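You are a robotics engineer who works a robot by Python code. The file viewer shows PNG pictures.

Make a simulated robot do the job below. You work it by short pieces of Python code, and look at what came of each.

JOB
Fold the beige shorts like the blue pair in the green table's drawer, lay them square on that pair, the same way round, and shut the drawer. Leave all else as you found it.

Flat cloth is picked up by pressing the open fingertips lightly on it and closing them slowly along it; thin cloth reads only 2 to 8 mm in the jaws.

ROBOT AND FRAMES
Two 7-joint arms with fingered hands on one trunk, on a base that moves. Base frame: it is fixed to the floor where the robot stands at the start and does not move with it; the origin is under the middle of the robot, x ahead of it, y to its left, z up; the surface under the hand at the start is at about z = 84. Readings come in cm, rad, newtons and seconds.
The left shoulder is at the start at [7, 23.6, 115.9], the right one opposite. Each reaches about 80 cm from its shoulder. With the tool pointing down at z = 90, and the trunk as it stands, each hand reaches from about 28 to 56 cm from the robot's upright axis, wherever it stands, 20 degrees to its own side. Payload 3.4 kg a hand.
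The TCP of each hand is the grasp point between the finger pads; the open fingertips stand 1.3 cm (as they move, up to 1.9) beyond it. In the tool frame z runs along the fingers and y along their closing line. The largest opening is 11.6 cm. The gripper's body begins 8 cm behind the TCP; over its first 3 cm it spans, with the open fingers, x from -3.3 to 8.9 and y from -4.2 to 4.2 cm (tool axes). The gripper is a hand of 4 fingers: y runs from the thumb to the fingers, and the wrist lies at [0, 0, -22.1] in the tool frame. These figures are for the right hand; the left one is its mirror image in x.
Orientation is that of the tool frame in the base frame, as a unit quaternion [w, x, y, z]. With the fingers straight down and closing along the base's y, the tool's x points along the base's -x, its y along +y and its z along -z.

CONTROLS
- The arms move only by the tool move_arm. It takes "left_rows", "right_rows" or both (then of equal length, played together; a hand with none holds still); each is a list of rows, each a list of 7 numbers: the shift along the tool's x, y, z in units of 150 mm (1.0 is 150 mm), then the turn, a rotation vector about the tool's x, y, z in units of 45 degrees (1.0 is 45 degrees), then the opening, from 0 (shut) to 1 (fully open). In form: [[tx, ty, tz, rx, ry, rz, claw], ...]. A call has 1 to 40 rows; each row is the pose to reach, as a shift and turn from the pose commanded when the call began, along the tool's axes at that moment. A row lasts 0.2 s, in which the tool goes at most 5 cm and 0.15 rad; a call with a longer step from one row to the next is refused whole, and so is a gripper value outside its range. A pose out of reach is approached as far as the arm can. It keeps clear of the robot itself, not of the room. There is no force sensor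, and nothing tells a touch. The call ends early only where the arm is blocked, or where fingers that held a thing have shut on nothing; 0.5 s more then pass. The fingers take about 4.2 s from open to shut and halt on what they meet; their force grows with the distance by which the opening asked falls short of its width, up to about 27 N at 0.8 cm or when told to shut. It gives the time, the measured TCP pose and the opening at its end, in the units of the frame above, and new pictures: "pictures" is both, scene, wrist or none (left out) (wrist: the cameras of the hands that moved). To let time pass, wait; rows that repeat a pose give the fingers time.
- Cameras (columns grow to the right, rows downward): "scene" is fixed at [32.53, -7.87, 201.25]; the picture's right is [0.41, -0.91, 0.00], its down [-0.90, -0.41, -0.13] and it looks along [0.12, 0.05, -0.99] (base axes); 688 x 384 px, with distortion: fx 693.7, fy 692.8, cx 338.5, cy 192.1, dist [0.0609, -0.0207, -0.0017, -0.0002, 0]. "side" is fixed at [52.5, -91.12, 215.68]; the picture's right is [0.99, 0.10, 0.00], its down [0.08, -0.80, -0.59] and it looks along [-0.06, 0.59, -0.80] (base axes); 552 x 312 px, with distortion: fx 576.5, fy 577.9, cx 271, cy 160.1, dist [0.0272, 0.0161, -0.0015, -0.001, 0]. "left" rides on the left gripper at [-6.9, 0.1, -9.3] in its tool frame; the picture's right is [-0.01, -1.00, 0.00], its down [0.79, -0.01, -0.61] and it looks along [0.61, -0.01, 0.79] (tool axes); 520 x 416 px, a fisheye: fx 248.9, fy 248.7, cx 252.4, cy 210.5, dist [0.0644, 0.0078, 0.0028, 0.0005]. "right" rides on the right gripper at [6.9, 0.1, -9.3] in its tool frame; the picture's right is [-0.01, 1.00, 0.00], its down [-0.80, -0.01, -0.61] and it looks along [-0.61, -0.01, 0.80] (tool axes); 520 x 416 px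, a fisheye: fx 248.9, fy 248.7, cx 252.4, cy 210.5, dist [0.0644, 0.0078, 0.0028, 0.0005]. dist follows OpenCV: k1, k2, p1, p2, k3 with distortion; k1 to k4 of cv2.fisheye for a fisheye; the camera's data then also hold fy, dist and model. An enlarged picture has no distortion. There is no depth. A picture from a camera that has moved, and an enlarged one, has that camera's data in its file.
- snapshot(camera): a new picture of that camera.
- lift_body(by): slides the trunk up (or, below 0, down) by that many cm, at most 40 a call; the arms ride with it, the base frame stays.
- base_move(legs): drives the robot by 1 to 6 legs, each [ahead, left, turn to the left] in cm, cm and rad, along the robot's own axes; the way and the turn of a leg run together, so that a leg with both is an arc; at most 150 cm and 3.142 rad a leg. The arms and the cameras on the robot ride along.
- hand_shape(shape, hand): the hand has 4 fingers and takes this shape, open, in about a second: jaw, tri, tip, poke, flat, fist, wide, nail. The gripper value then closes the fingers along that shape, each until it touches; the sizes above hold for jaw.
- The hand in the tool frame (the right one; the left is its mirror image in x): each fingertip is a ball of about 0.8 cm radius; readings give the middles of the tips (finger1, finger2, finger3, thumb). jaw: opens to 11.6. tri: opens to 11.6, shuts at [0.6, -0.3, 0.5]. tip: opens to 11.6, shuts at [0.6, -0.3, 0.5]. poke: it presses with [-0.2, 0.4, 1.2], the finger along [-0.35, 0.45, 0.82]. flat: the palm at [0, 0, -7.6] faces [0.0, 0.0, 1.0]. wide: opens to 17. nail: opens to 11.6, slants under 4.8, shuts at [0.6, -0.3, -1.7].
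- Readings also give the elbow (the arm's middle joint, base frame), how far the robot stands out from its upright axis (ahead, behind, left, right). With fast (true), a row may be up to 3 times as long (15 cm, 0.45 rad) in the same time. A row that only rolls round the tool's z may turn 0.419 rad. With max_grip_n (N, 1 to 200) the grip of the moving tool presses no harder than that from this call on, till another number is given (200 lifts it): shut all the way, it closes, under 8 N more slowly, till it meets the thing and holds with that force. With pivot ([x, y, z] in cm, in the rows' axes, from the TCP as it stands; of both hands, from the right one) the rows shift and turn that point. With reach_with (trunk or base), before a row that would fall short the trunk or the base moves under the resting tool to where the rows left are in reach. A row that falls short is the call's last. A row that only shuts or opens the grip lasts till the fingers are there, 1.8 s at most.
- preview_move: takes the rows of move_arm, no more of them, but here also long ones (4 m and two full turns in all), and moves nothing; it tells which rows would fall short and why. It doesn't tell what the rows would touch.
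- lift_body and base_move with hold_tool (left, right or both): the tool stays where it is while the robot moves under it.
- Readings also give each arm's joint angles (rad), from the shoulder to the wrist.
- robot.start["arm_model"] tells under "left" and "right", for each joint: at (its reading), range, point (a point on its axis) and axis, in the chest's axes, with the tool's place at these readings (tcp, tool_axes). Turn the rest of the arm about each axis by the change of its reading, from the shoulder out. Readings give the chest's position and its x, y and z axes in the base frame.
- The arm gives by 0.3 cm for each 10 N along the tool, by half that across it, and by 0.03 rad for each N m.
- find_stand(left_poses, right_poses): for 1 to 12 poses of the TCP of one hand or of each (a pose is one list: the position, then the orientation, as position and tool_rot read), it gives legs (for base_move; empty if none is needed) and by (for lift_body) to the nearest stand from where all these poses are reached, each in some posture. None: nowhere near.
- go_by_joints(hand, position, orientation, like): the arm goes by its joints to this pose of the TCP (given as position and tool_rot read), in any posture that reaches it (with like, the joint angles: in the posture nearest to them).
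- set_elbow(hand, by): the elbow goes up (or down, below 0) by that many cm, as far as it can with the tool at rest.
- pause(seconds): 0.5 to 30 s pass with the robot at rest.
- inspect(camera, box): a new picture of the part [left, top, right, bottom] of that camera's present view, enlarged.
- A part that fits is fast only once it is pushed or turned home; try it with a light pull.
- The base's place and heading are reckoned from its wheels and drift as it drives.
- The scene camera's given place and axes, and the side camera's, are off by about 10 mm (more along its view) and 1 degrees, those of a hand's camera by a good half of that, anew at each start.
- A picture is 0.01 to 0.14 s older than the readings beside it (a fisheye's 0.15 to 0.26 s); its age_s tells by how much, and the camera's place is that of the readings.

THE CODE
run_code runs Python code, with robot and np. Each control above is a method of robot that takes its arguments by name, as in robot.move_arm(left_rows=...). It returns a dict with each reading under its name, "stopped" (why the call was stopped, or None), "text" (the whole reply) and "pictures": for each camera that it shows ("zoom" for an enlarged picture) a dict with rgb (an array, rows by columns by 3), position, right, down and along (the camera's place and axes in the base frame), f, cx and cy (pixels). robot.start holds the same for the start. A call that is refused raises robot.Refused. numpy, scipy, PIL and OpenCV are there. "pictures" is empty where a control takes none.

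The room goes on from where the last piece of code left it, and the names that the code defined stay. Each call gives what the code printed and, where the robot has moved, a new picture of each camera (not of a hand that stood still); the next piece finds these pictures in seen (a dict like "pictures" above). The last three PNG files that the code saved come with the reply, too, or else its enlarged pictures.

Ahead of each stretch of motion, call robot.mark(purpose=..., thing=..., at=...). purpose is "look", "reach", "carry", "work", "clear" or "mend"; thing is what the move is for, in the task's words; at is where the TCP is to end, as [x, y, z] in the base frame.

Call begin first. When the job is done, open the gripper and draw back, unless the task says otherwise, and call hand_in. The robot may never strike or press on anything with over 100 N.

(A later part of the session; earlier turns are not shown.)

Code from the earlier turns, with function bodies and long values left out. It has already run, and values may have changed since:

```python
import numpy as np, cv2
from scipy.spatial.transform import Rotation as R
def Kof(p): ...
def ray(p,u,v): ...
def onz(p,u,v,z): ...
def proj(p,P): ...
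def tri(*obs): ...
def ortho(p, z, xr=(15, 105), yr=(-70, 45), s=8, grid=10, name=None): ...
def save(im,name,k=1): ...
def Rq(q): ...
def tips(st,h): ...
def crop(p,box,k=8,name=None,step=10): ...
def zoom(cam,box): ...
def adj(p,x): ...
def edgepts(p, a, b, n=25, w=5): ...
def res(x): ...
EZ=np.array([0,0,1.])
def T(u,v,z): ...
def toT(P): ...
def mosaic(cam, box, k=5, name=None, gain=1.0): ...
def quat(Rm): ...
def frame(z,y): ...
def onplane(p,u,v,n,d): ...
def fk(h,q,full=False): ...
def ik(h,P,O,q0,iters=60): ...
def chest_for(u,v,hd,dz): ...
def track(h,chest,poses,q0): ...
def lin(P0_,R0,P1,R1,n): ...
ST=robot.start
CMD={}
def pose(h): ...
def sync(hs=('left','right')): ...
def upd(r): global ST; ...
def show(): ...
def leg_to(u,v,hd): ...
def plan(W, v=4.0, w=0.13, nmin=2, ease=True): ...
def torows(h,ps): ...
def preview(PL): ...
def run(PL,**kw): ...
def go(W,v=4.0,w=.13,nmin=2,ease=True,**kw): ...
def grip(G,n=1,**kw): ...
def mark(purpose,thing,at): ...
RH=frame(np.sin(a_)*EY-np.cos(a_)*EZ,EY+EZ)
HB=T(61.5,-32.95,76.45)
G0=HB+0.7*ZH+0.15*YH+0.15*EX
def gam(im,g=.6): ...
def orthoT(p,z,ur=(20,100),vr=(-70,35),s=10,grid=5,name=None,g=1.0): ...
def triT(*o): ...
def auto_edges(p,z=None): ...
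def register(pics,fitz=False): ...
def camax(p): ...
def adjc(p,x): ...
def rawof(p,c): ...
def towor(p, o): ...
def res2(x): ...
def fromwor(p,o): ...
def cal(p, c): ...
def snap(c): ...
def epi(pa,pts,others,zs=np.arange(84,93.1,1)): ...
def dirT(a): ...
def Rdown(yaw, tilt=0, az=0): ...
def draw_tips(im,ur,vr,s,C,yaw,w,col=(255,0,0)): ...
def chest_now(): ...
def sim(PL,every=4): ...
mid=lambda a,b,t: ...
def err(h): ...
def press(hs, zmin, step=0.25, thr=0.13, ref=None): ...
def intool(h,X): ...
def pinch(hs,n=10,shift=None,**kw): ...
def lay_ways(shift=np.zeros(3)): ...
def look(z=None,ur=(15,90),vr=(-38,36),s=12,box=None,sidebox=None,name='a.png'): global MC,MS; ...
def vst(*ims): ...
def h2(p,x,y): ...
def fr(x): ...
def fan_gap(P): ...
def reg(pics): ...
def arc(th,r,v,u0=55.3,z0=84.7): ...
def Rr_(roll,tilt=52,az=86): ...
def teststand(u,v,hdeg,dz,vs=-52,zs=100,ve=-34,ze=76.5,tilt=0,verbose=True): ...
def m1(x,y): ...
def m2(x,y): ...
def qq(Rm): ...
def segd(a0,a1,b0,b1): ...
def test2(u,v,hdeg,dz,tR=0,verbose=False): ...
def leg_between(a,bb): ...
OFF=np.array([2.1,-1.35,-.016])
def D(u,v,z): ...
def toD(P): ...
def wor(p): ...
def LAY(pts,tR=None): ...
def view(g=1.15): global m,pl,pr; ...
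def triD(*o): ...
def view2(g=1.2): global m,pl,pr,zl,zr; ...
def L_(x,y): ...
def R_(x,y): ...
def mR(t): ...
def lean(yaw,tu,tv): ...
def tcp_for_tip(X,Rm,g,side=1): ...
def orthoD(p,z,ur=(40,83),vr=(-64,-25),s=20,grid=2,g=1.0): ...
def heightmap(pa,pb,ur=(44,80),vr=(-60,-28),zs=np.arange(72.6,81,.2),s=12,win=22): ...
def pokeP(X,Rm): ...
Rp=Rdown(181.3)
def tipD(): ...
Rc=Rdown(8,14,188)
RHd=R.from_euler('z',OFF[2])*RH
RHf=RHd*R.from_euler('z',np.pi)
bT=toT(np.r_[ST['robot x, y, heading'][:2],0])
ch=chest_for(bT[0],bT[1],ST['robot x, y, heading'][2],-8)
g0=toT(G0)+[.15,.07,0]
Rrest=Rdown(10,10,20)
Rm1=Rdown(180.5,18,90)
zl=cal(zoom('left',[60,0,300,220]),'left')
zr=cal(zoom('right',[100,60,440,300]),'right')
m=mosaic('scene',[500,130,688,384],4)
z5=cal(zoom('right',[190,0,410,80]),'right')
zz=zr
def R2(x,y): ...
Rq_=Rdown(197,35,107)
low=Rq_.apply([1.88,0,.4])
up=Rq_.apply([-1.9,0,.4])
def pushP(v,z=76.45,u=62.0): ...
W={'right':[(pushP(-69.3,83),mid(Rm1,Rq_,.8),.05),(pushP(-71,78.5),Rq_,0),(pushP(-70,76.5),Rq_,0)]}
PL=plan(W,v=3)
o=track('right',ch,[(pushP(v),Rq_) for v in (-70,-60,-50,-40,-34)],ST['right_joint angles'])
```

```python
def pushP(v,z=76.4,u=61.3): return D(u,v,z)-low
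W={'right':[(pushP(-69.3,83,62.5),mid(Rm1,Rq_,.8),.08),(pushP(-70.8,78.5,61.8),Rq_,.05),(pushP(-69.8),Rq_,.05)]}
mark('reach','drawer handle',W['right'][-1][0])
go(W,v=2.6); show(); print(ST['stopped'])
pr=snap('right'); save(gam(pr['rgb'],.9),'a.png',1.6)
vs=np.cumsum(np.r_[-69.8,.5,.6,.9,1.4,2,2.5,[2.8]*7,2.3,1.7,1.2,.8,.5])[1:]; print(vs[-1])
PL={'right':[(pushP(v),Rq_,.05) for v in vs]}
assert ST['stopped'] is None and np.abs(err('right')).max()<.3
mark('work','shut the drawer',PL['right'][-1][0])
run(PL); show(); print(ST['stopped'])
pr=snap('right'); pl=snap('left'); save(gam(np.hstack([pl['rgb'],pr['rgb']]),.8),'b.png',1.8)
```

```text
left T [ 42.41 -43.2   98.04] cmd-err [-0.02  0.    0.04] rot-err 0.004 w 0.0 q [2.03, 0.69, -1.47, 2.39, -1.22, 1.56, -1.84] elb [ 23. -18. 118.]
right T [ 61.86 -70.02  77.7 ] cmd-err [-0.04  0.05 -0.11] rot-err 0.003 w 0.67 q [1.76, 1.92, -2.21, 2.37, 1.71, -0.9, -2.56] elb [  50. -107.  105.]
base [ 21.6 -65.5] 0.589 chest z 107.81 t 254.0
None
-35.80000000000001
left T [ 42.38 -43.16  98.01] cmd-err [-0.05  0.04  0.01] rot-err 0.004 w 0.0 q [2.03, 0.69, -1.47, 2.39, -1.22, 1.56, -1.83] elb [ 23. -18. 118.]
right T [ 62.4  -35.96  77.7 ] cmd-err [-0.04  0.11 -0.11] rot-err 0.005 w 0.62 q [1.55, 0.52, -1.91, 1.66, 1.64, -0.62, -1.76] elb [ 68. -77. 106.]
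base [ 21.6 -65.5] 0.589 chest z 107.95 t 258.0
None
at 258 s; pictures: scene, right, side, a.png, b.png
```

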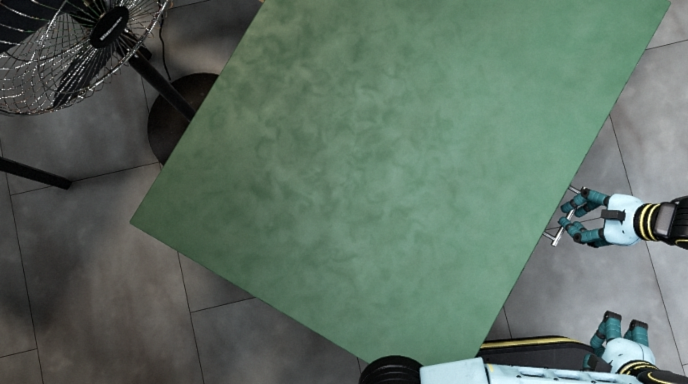

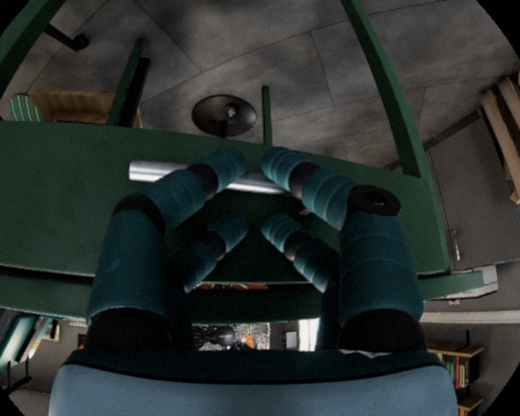

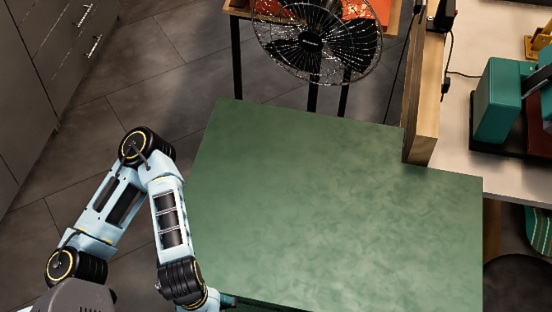

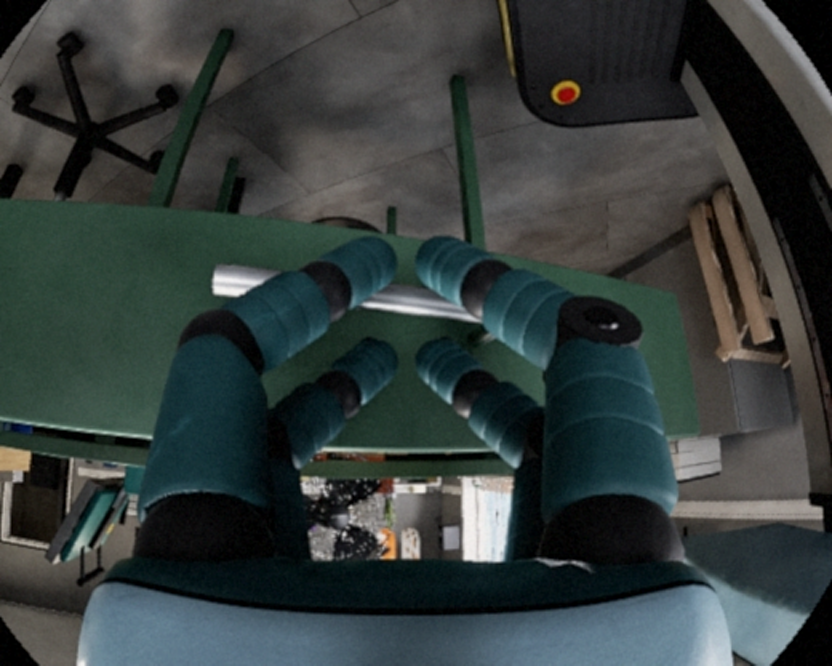

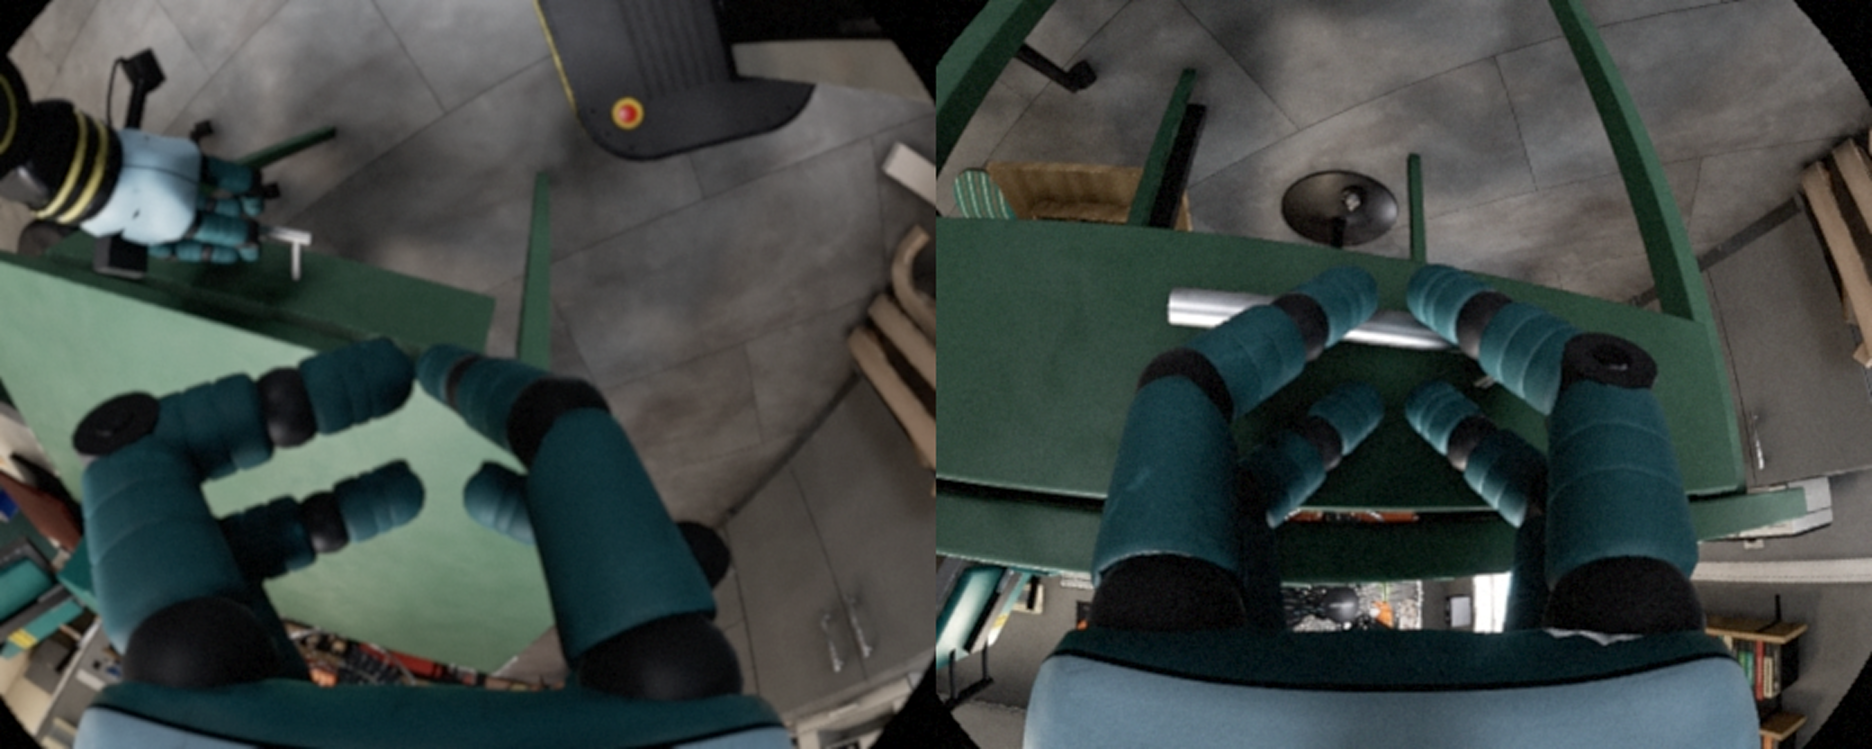

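```python
v=-35.8
for step in (1.1,.4,.3,.3,.3,.3):
    n=2 if step>1 else 1
    run({'right':[(pushP(v+step*(i+1)/n),Rq_,.05) for i in range(n)]}); v+=step
    e=err('right'); rot=(pose('right')[1]*CMD['right'][1].inv()).magnitude()
    print(round(v,2),e.round(2),round(rot,3),ST['right_fingertips'][0],ST['right_fingertips'][3],ST['stopped'])
    if e[1]<-.15 or ST['stopped']: break
pr=snap('right'); pl=snap('left'); save(gam(np.hstack([pl['rgb'],pr['rgb']]),.8),'b.png',1.8)
```

```text
-34.7 [-0.04  0.08 -0.08] 0.004 [1.93, 1.08, 0.53] [1.88, -1.12, 0.54] None
-34.3 [-0.04  0.14 -0.13] 0.004 [1.93, 1.08, 0.53] [1.94, -1.28, 0.58] None
-34.0 [-0.    0.06 -0.12] 0.005 [1.93, 1.08, 0.53] [1.85, -1.1, 0.44] None
-33.7 [ 0.08 -0.15 -0.1 ] 0.008 [1.93, 1.08, 0.53] [1.92, -0.89, 0.44] None
-33.4 [ 0.13 -0.36 -0.13] 0.012 [1.93, 1.08, 0.53] [1.84, -0.9, 0.34] None
at 262 s; pictures: scene, right, side, b.png
```

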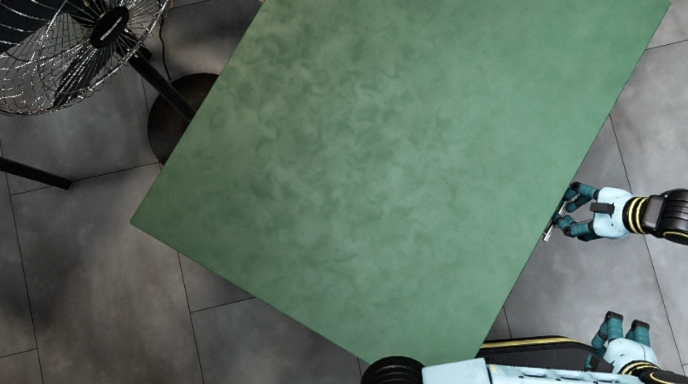

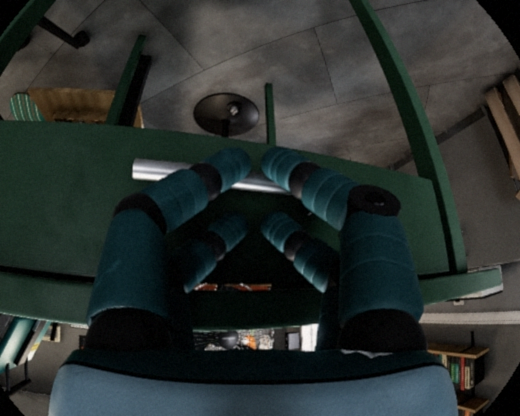

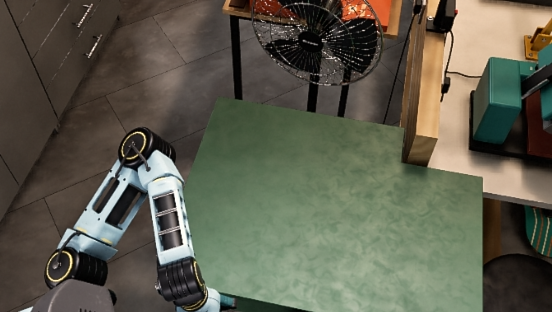

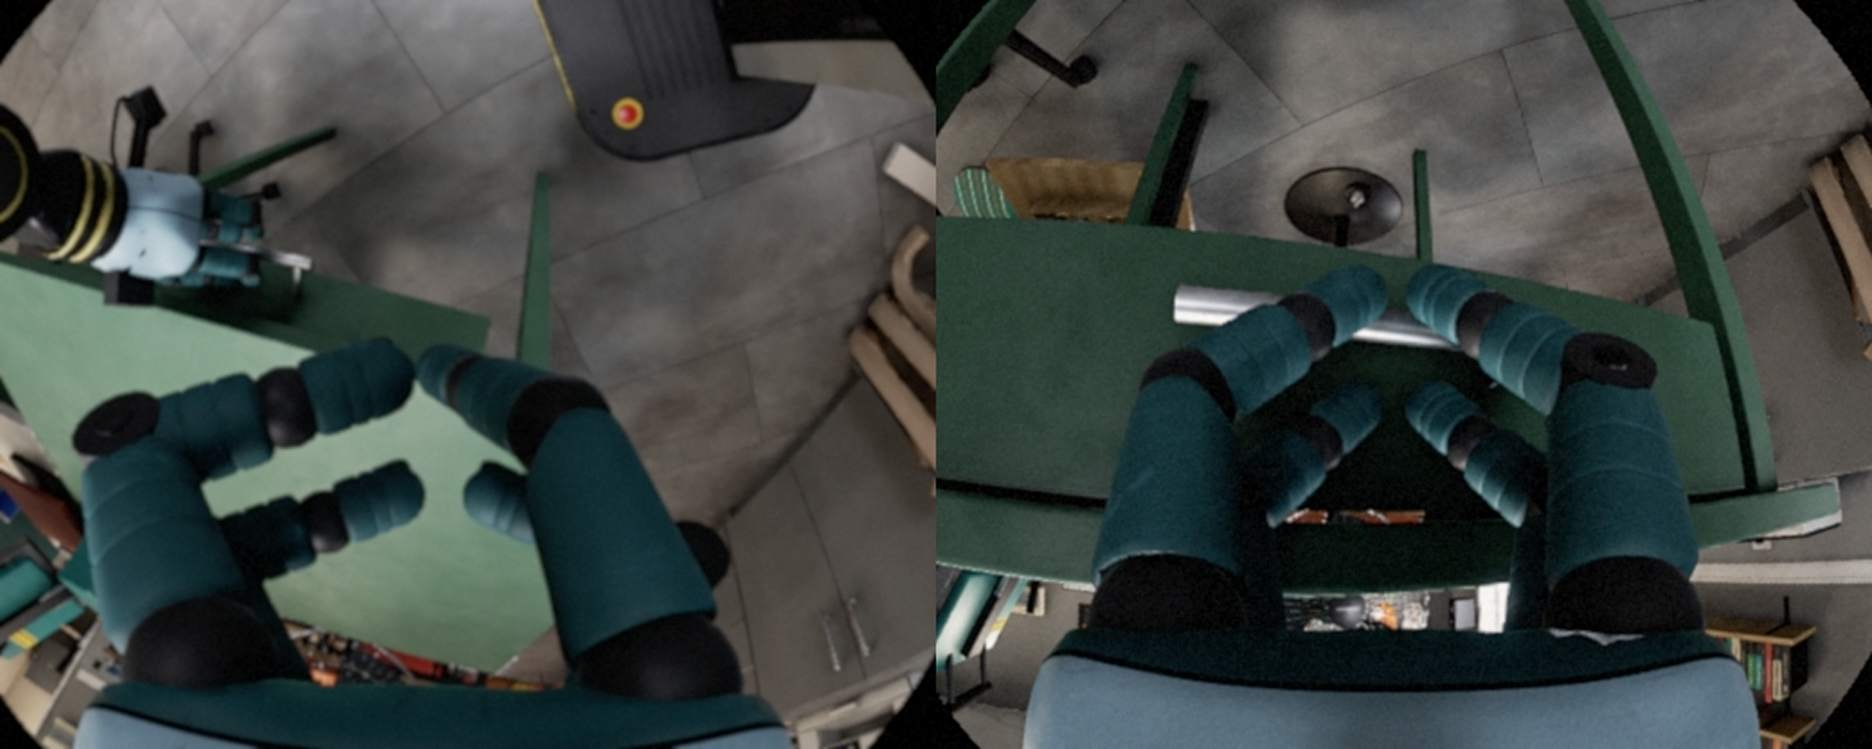

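```python
Rend=Rdown(188,15,100)
W={'right':[(pushP(-39.5,77.2),Rq_,.15),(D(64,-47,85),mid(Rq_,Rend,.5),.55),(D(68,-54,94),Rend,1.0)]}
PL=plan(W,v=2.2); preview(PL)
mark('clear','drawer handle: draw back',W['right'][-1][0])
run(PL)
r=robot.hand_shape(shape='jaw',hand='left'); upd(r); show()
now=robot.snapshot(camera='scene')['pictures']['scene']['rgb']; st=robot.start['pictures']['scene']['rgb']
save(np.hstack([st[150:290,500:620],now[150:290,500:620]]),'a.png',6)
sn=robot.snapshot(camera='side')['pictures']['side']['rgb']; s0=robot.start['pictures']['side']['rgb']
save(np.vstack([np.hstack([cv2.resize(st,(688,384)),now]),np.hstack([cv2.resize(s0,(688,389)),cv2.resize(sn,(688,389))])]),'b.png',1.3)
pr=snap('right'); pl=snap('left'); save(gam(np.hstack([pl['rgb'],pr['rgb']]),.8),'c.png',1.8)
```

```text
every row is in reach
right fingertips at the last pose, as now bent (base frame): [[60.9, -65.3, 93.0], [60.8, -61.6, 94.1], [63.0, -61.5, 94.0], [62.9, -65.2, 93.1]]
left T [ 42.4  -43.18  98.01] cmd-err [-0.03  0.02  0.01] rot-err 0.004 w 11.41 q [2.03, 0.69, -1.47, 2.39, -1.22, 1.56, -1.84] elb [ 23. -18. 118.]
right T [ 69.22 -55.53  93.96] cmd-err [-0.02  0.1  -0.04] rot-err 0.007 w 11.59 q [2.04, 1.04, -1.86, 2.0, 1.89, -1.32, -1.77] elb [ 66. -92. 114.]
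base [ 21.6 -65.5] 0.589 chest z 107.84 t 267.2
at 267 s; pictures: scene, right, left, side, a.png, b.png, c.png
```

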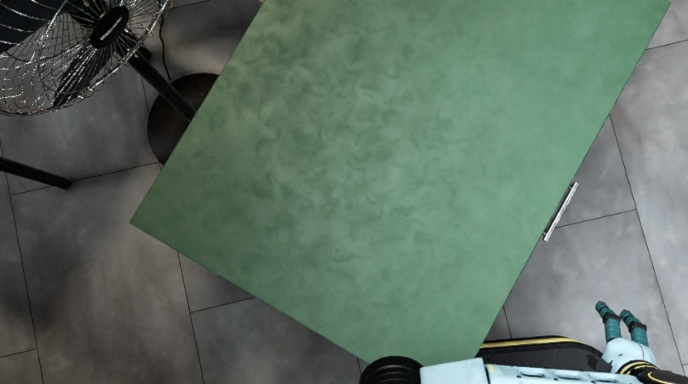

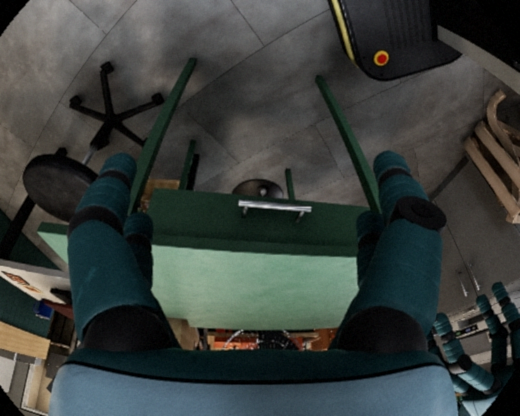

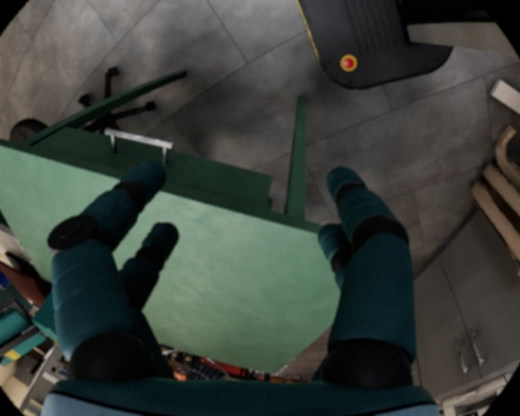

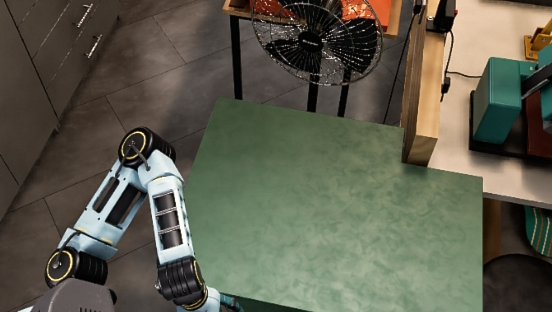

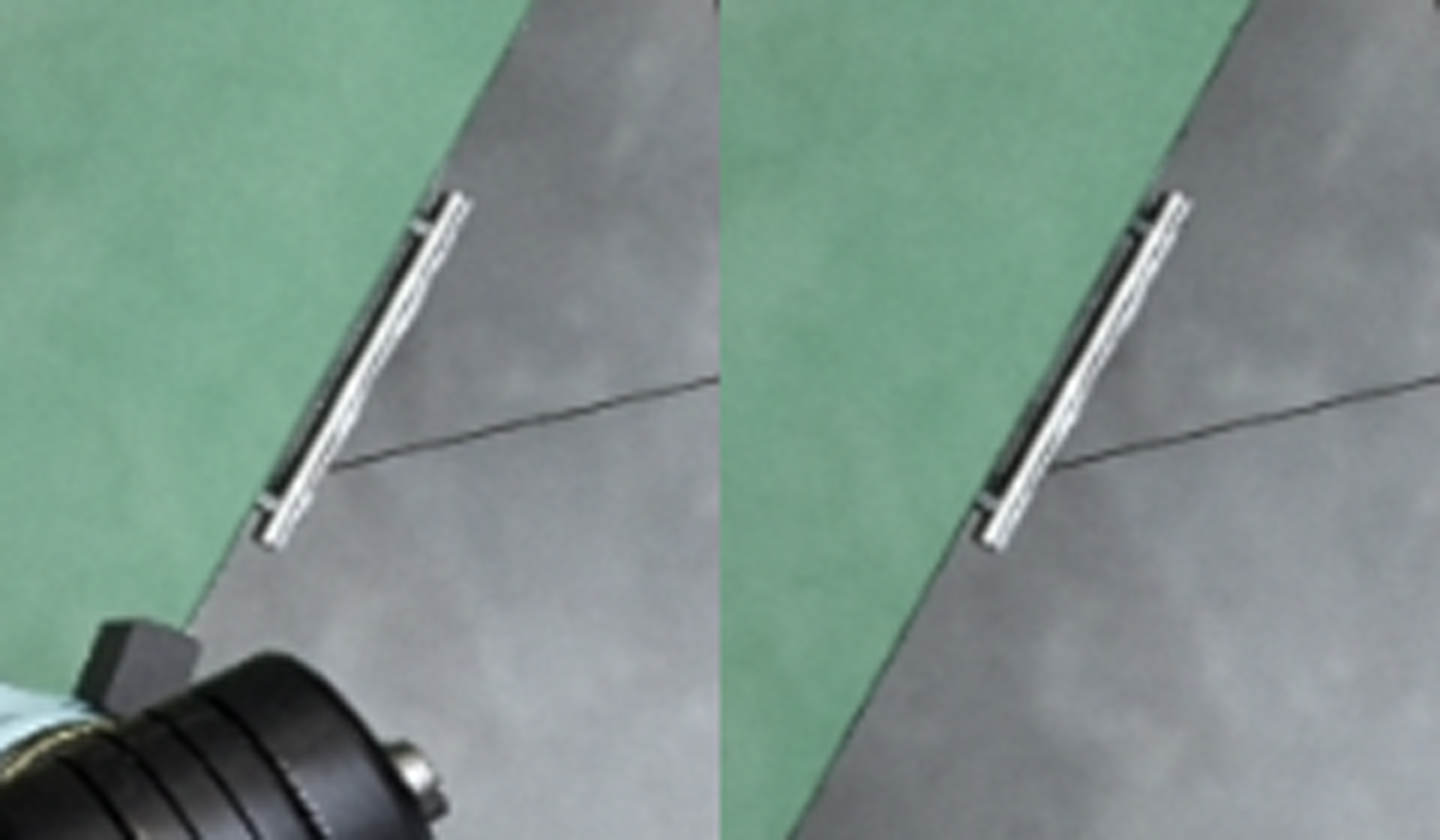

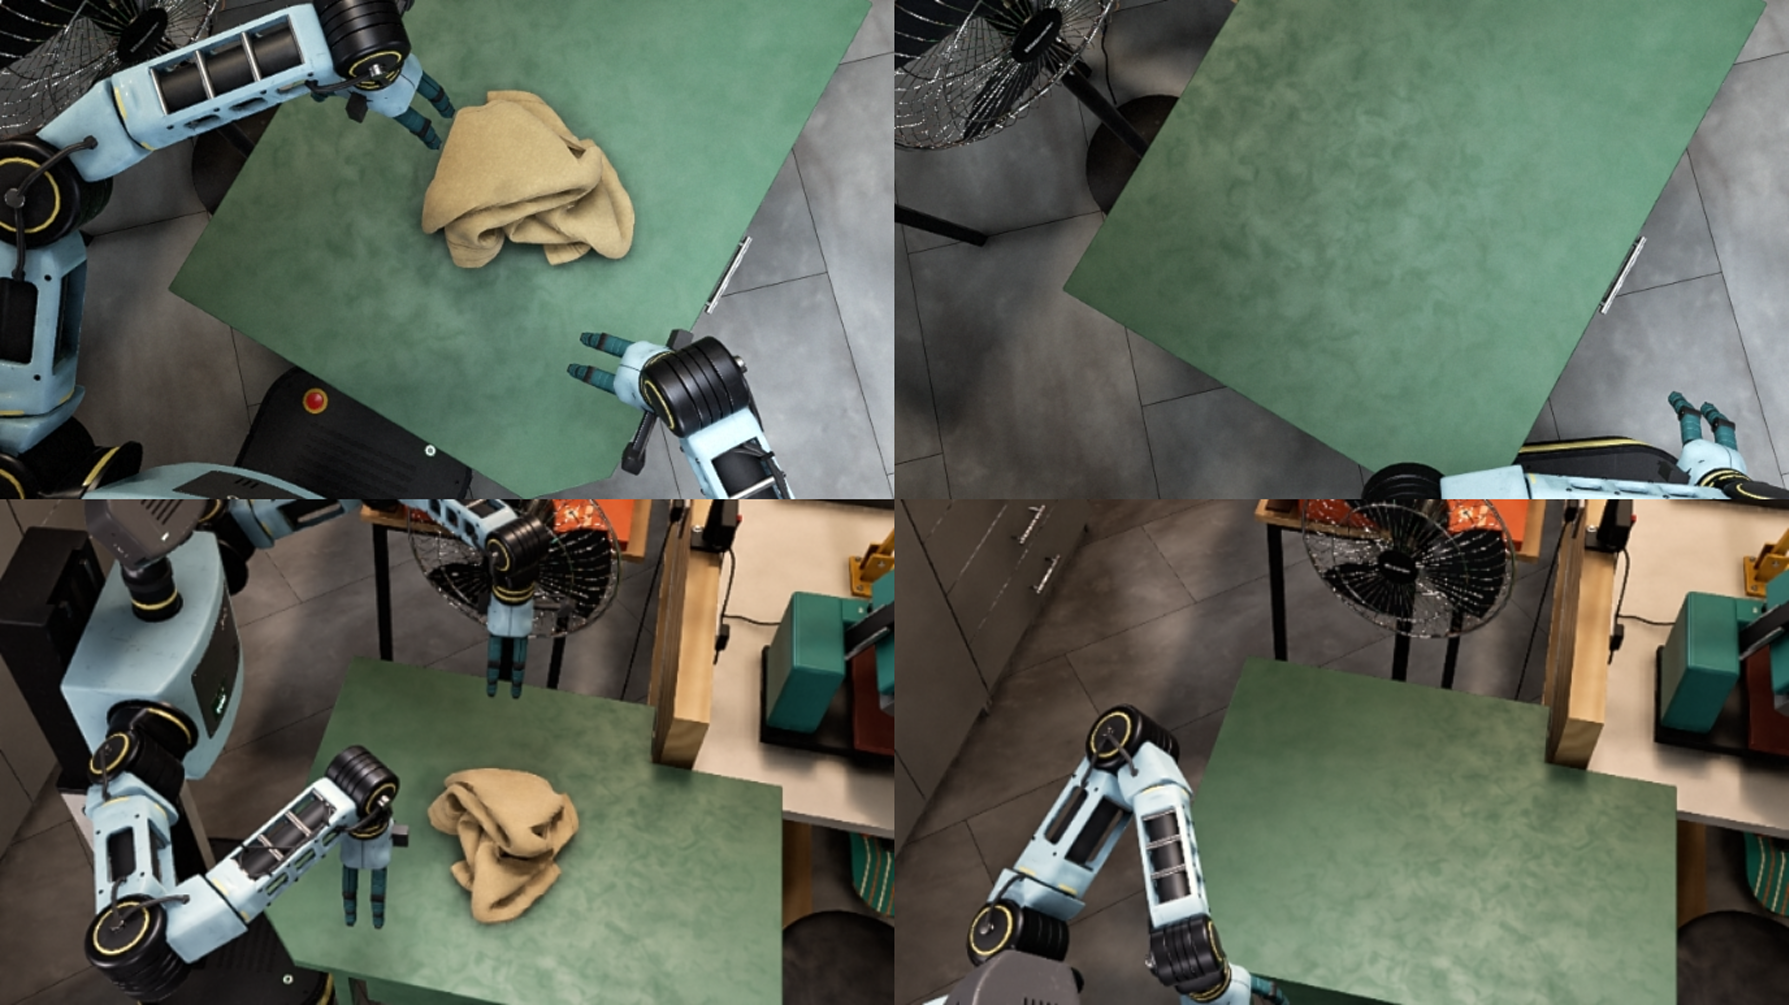

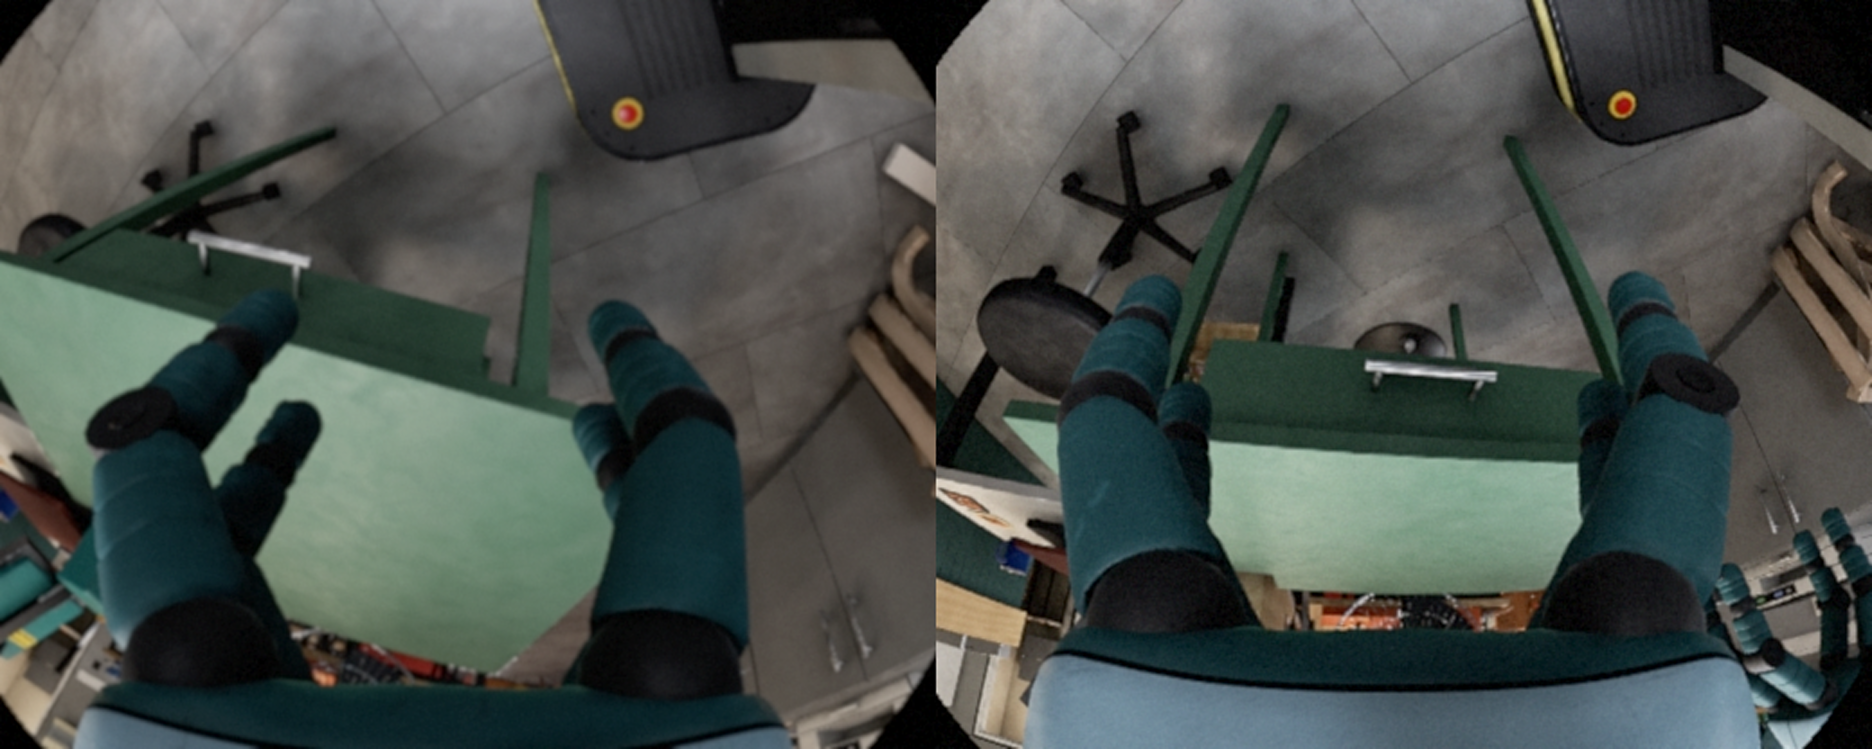

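Request:
hand_in()

```text
Handed in.
```

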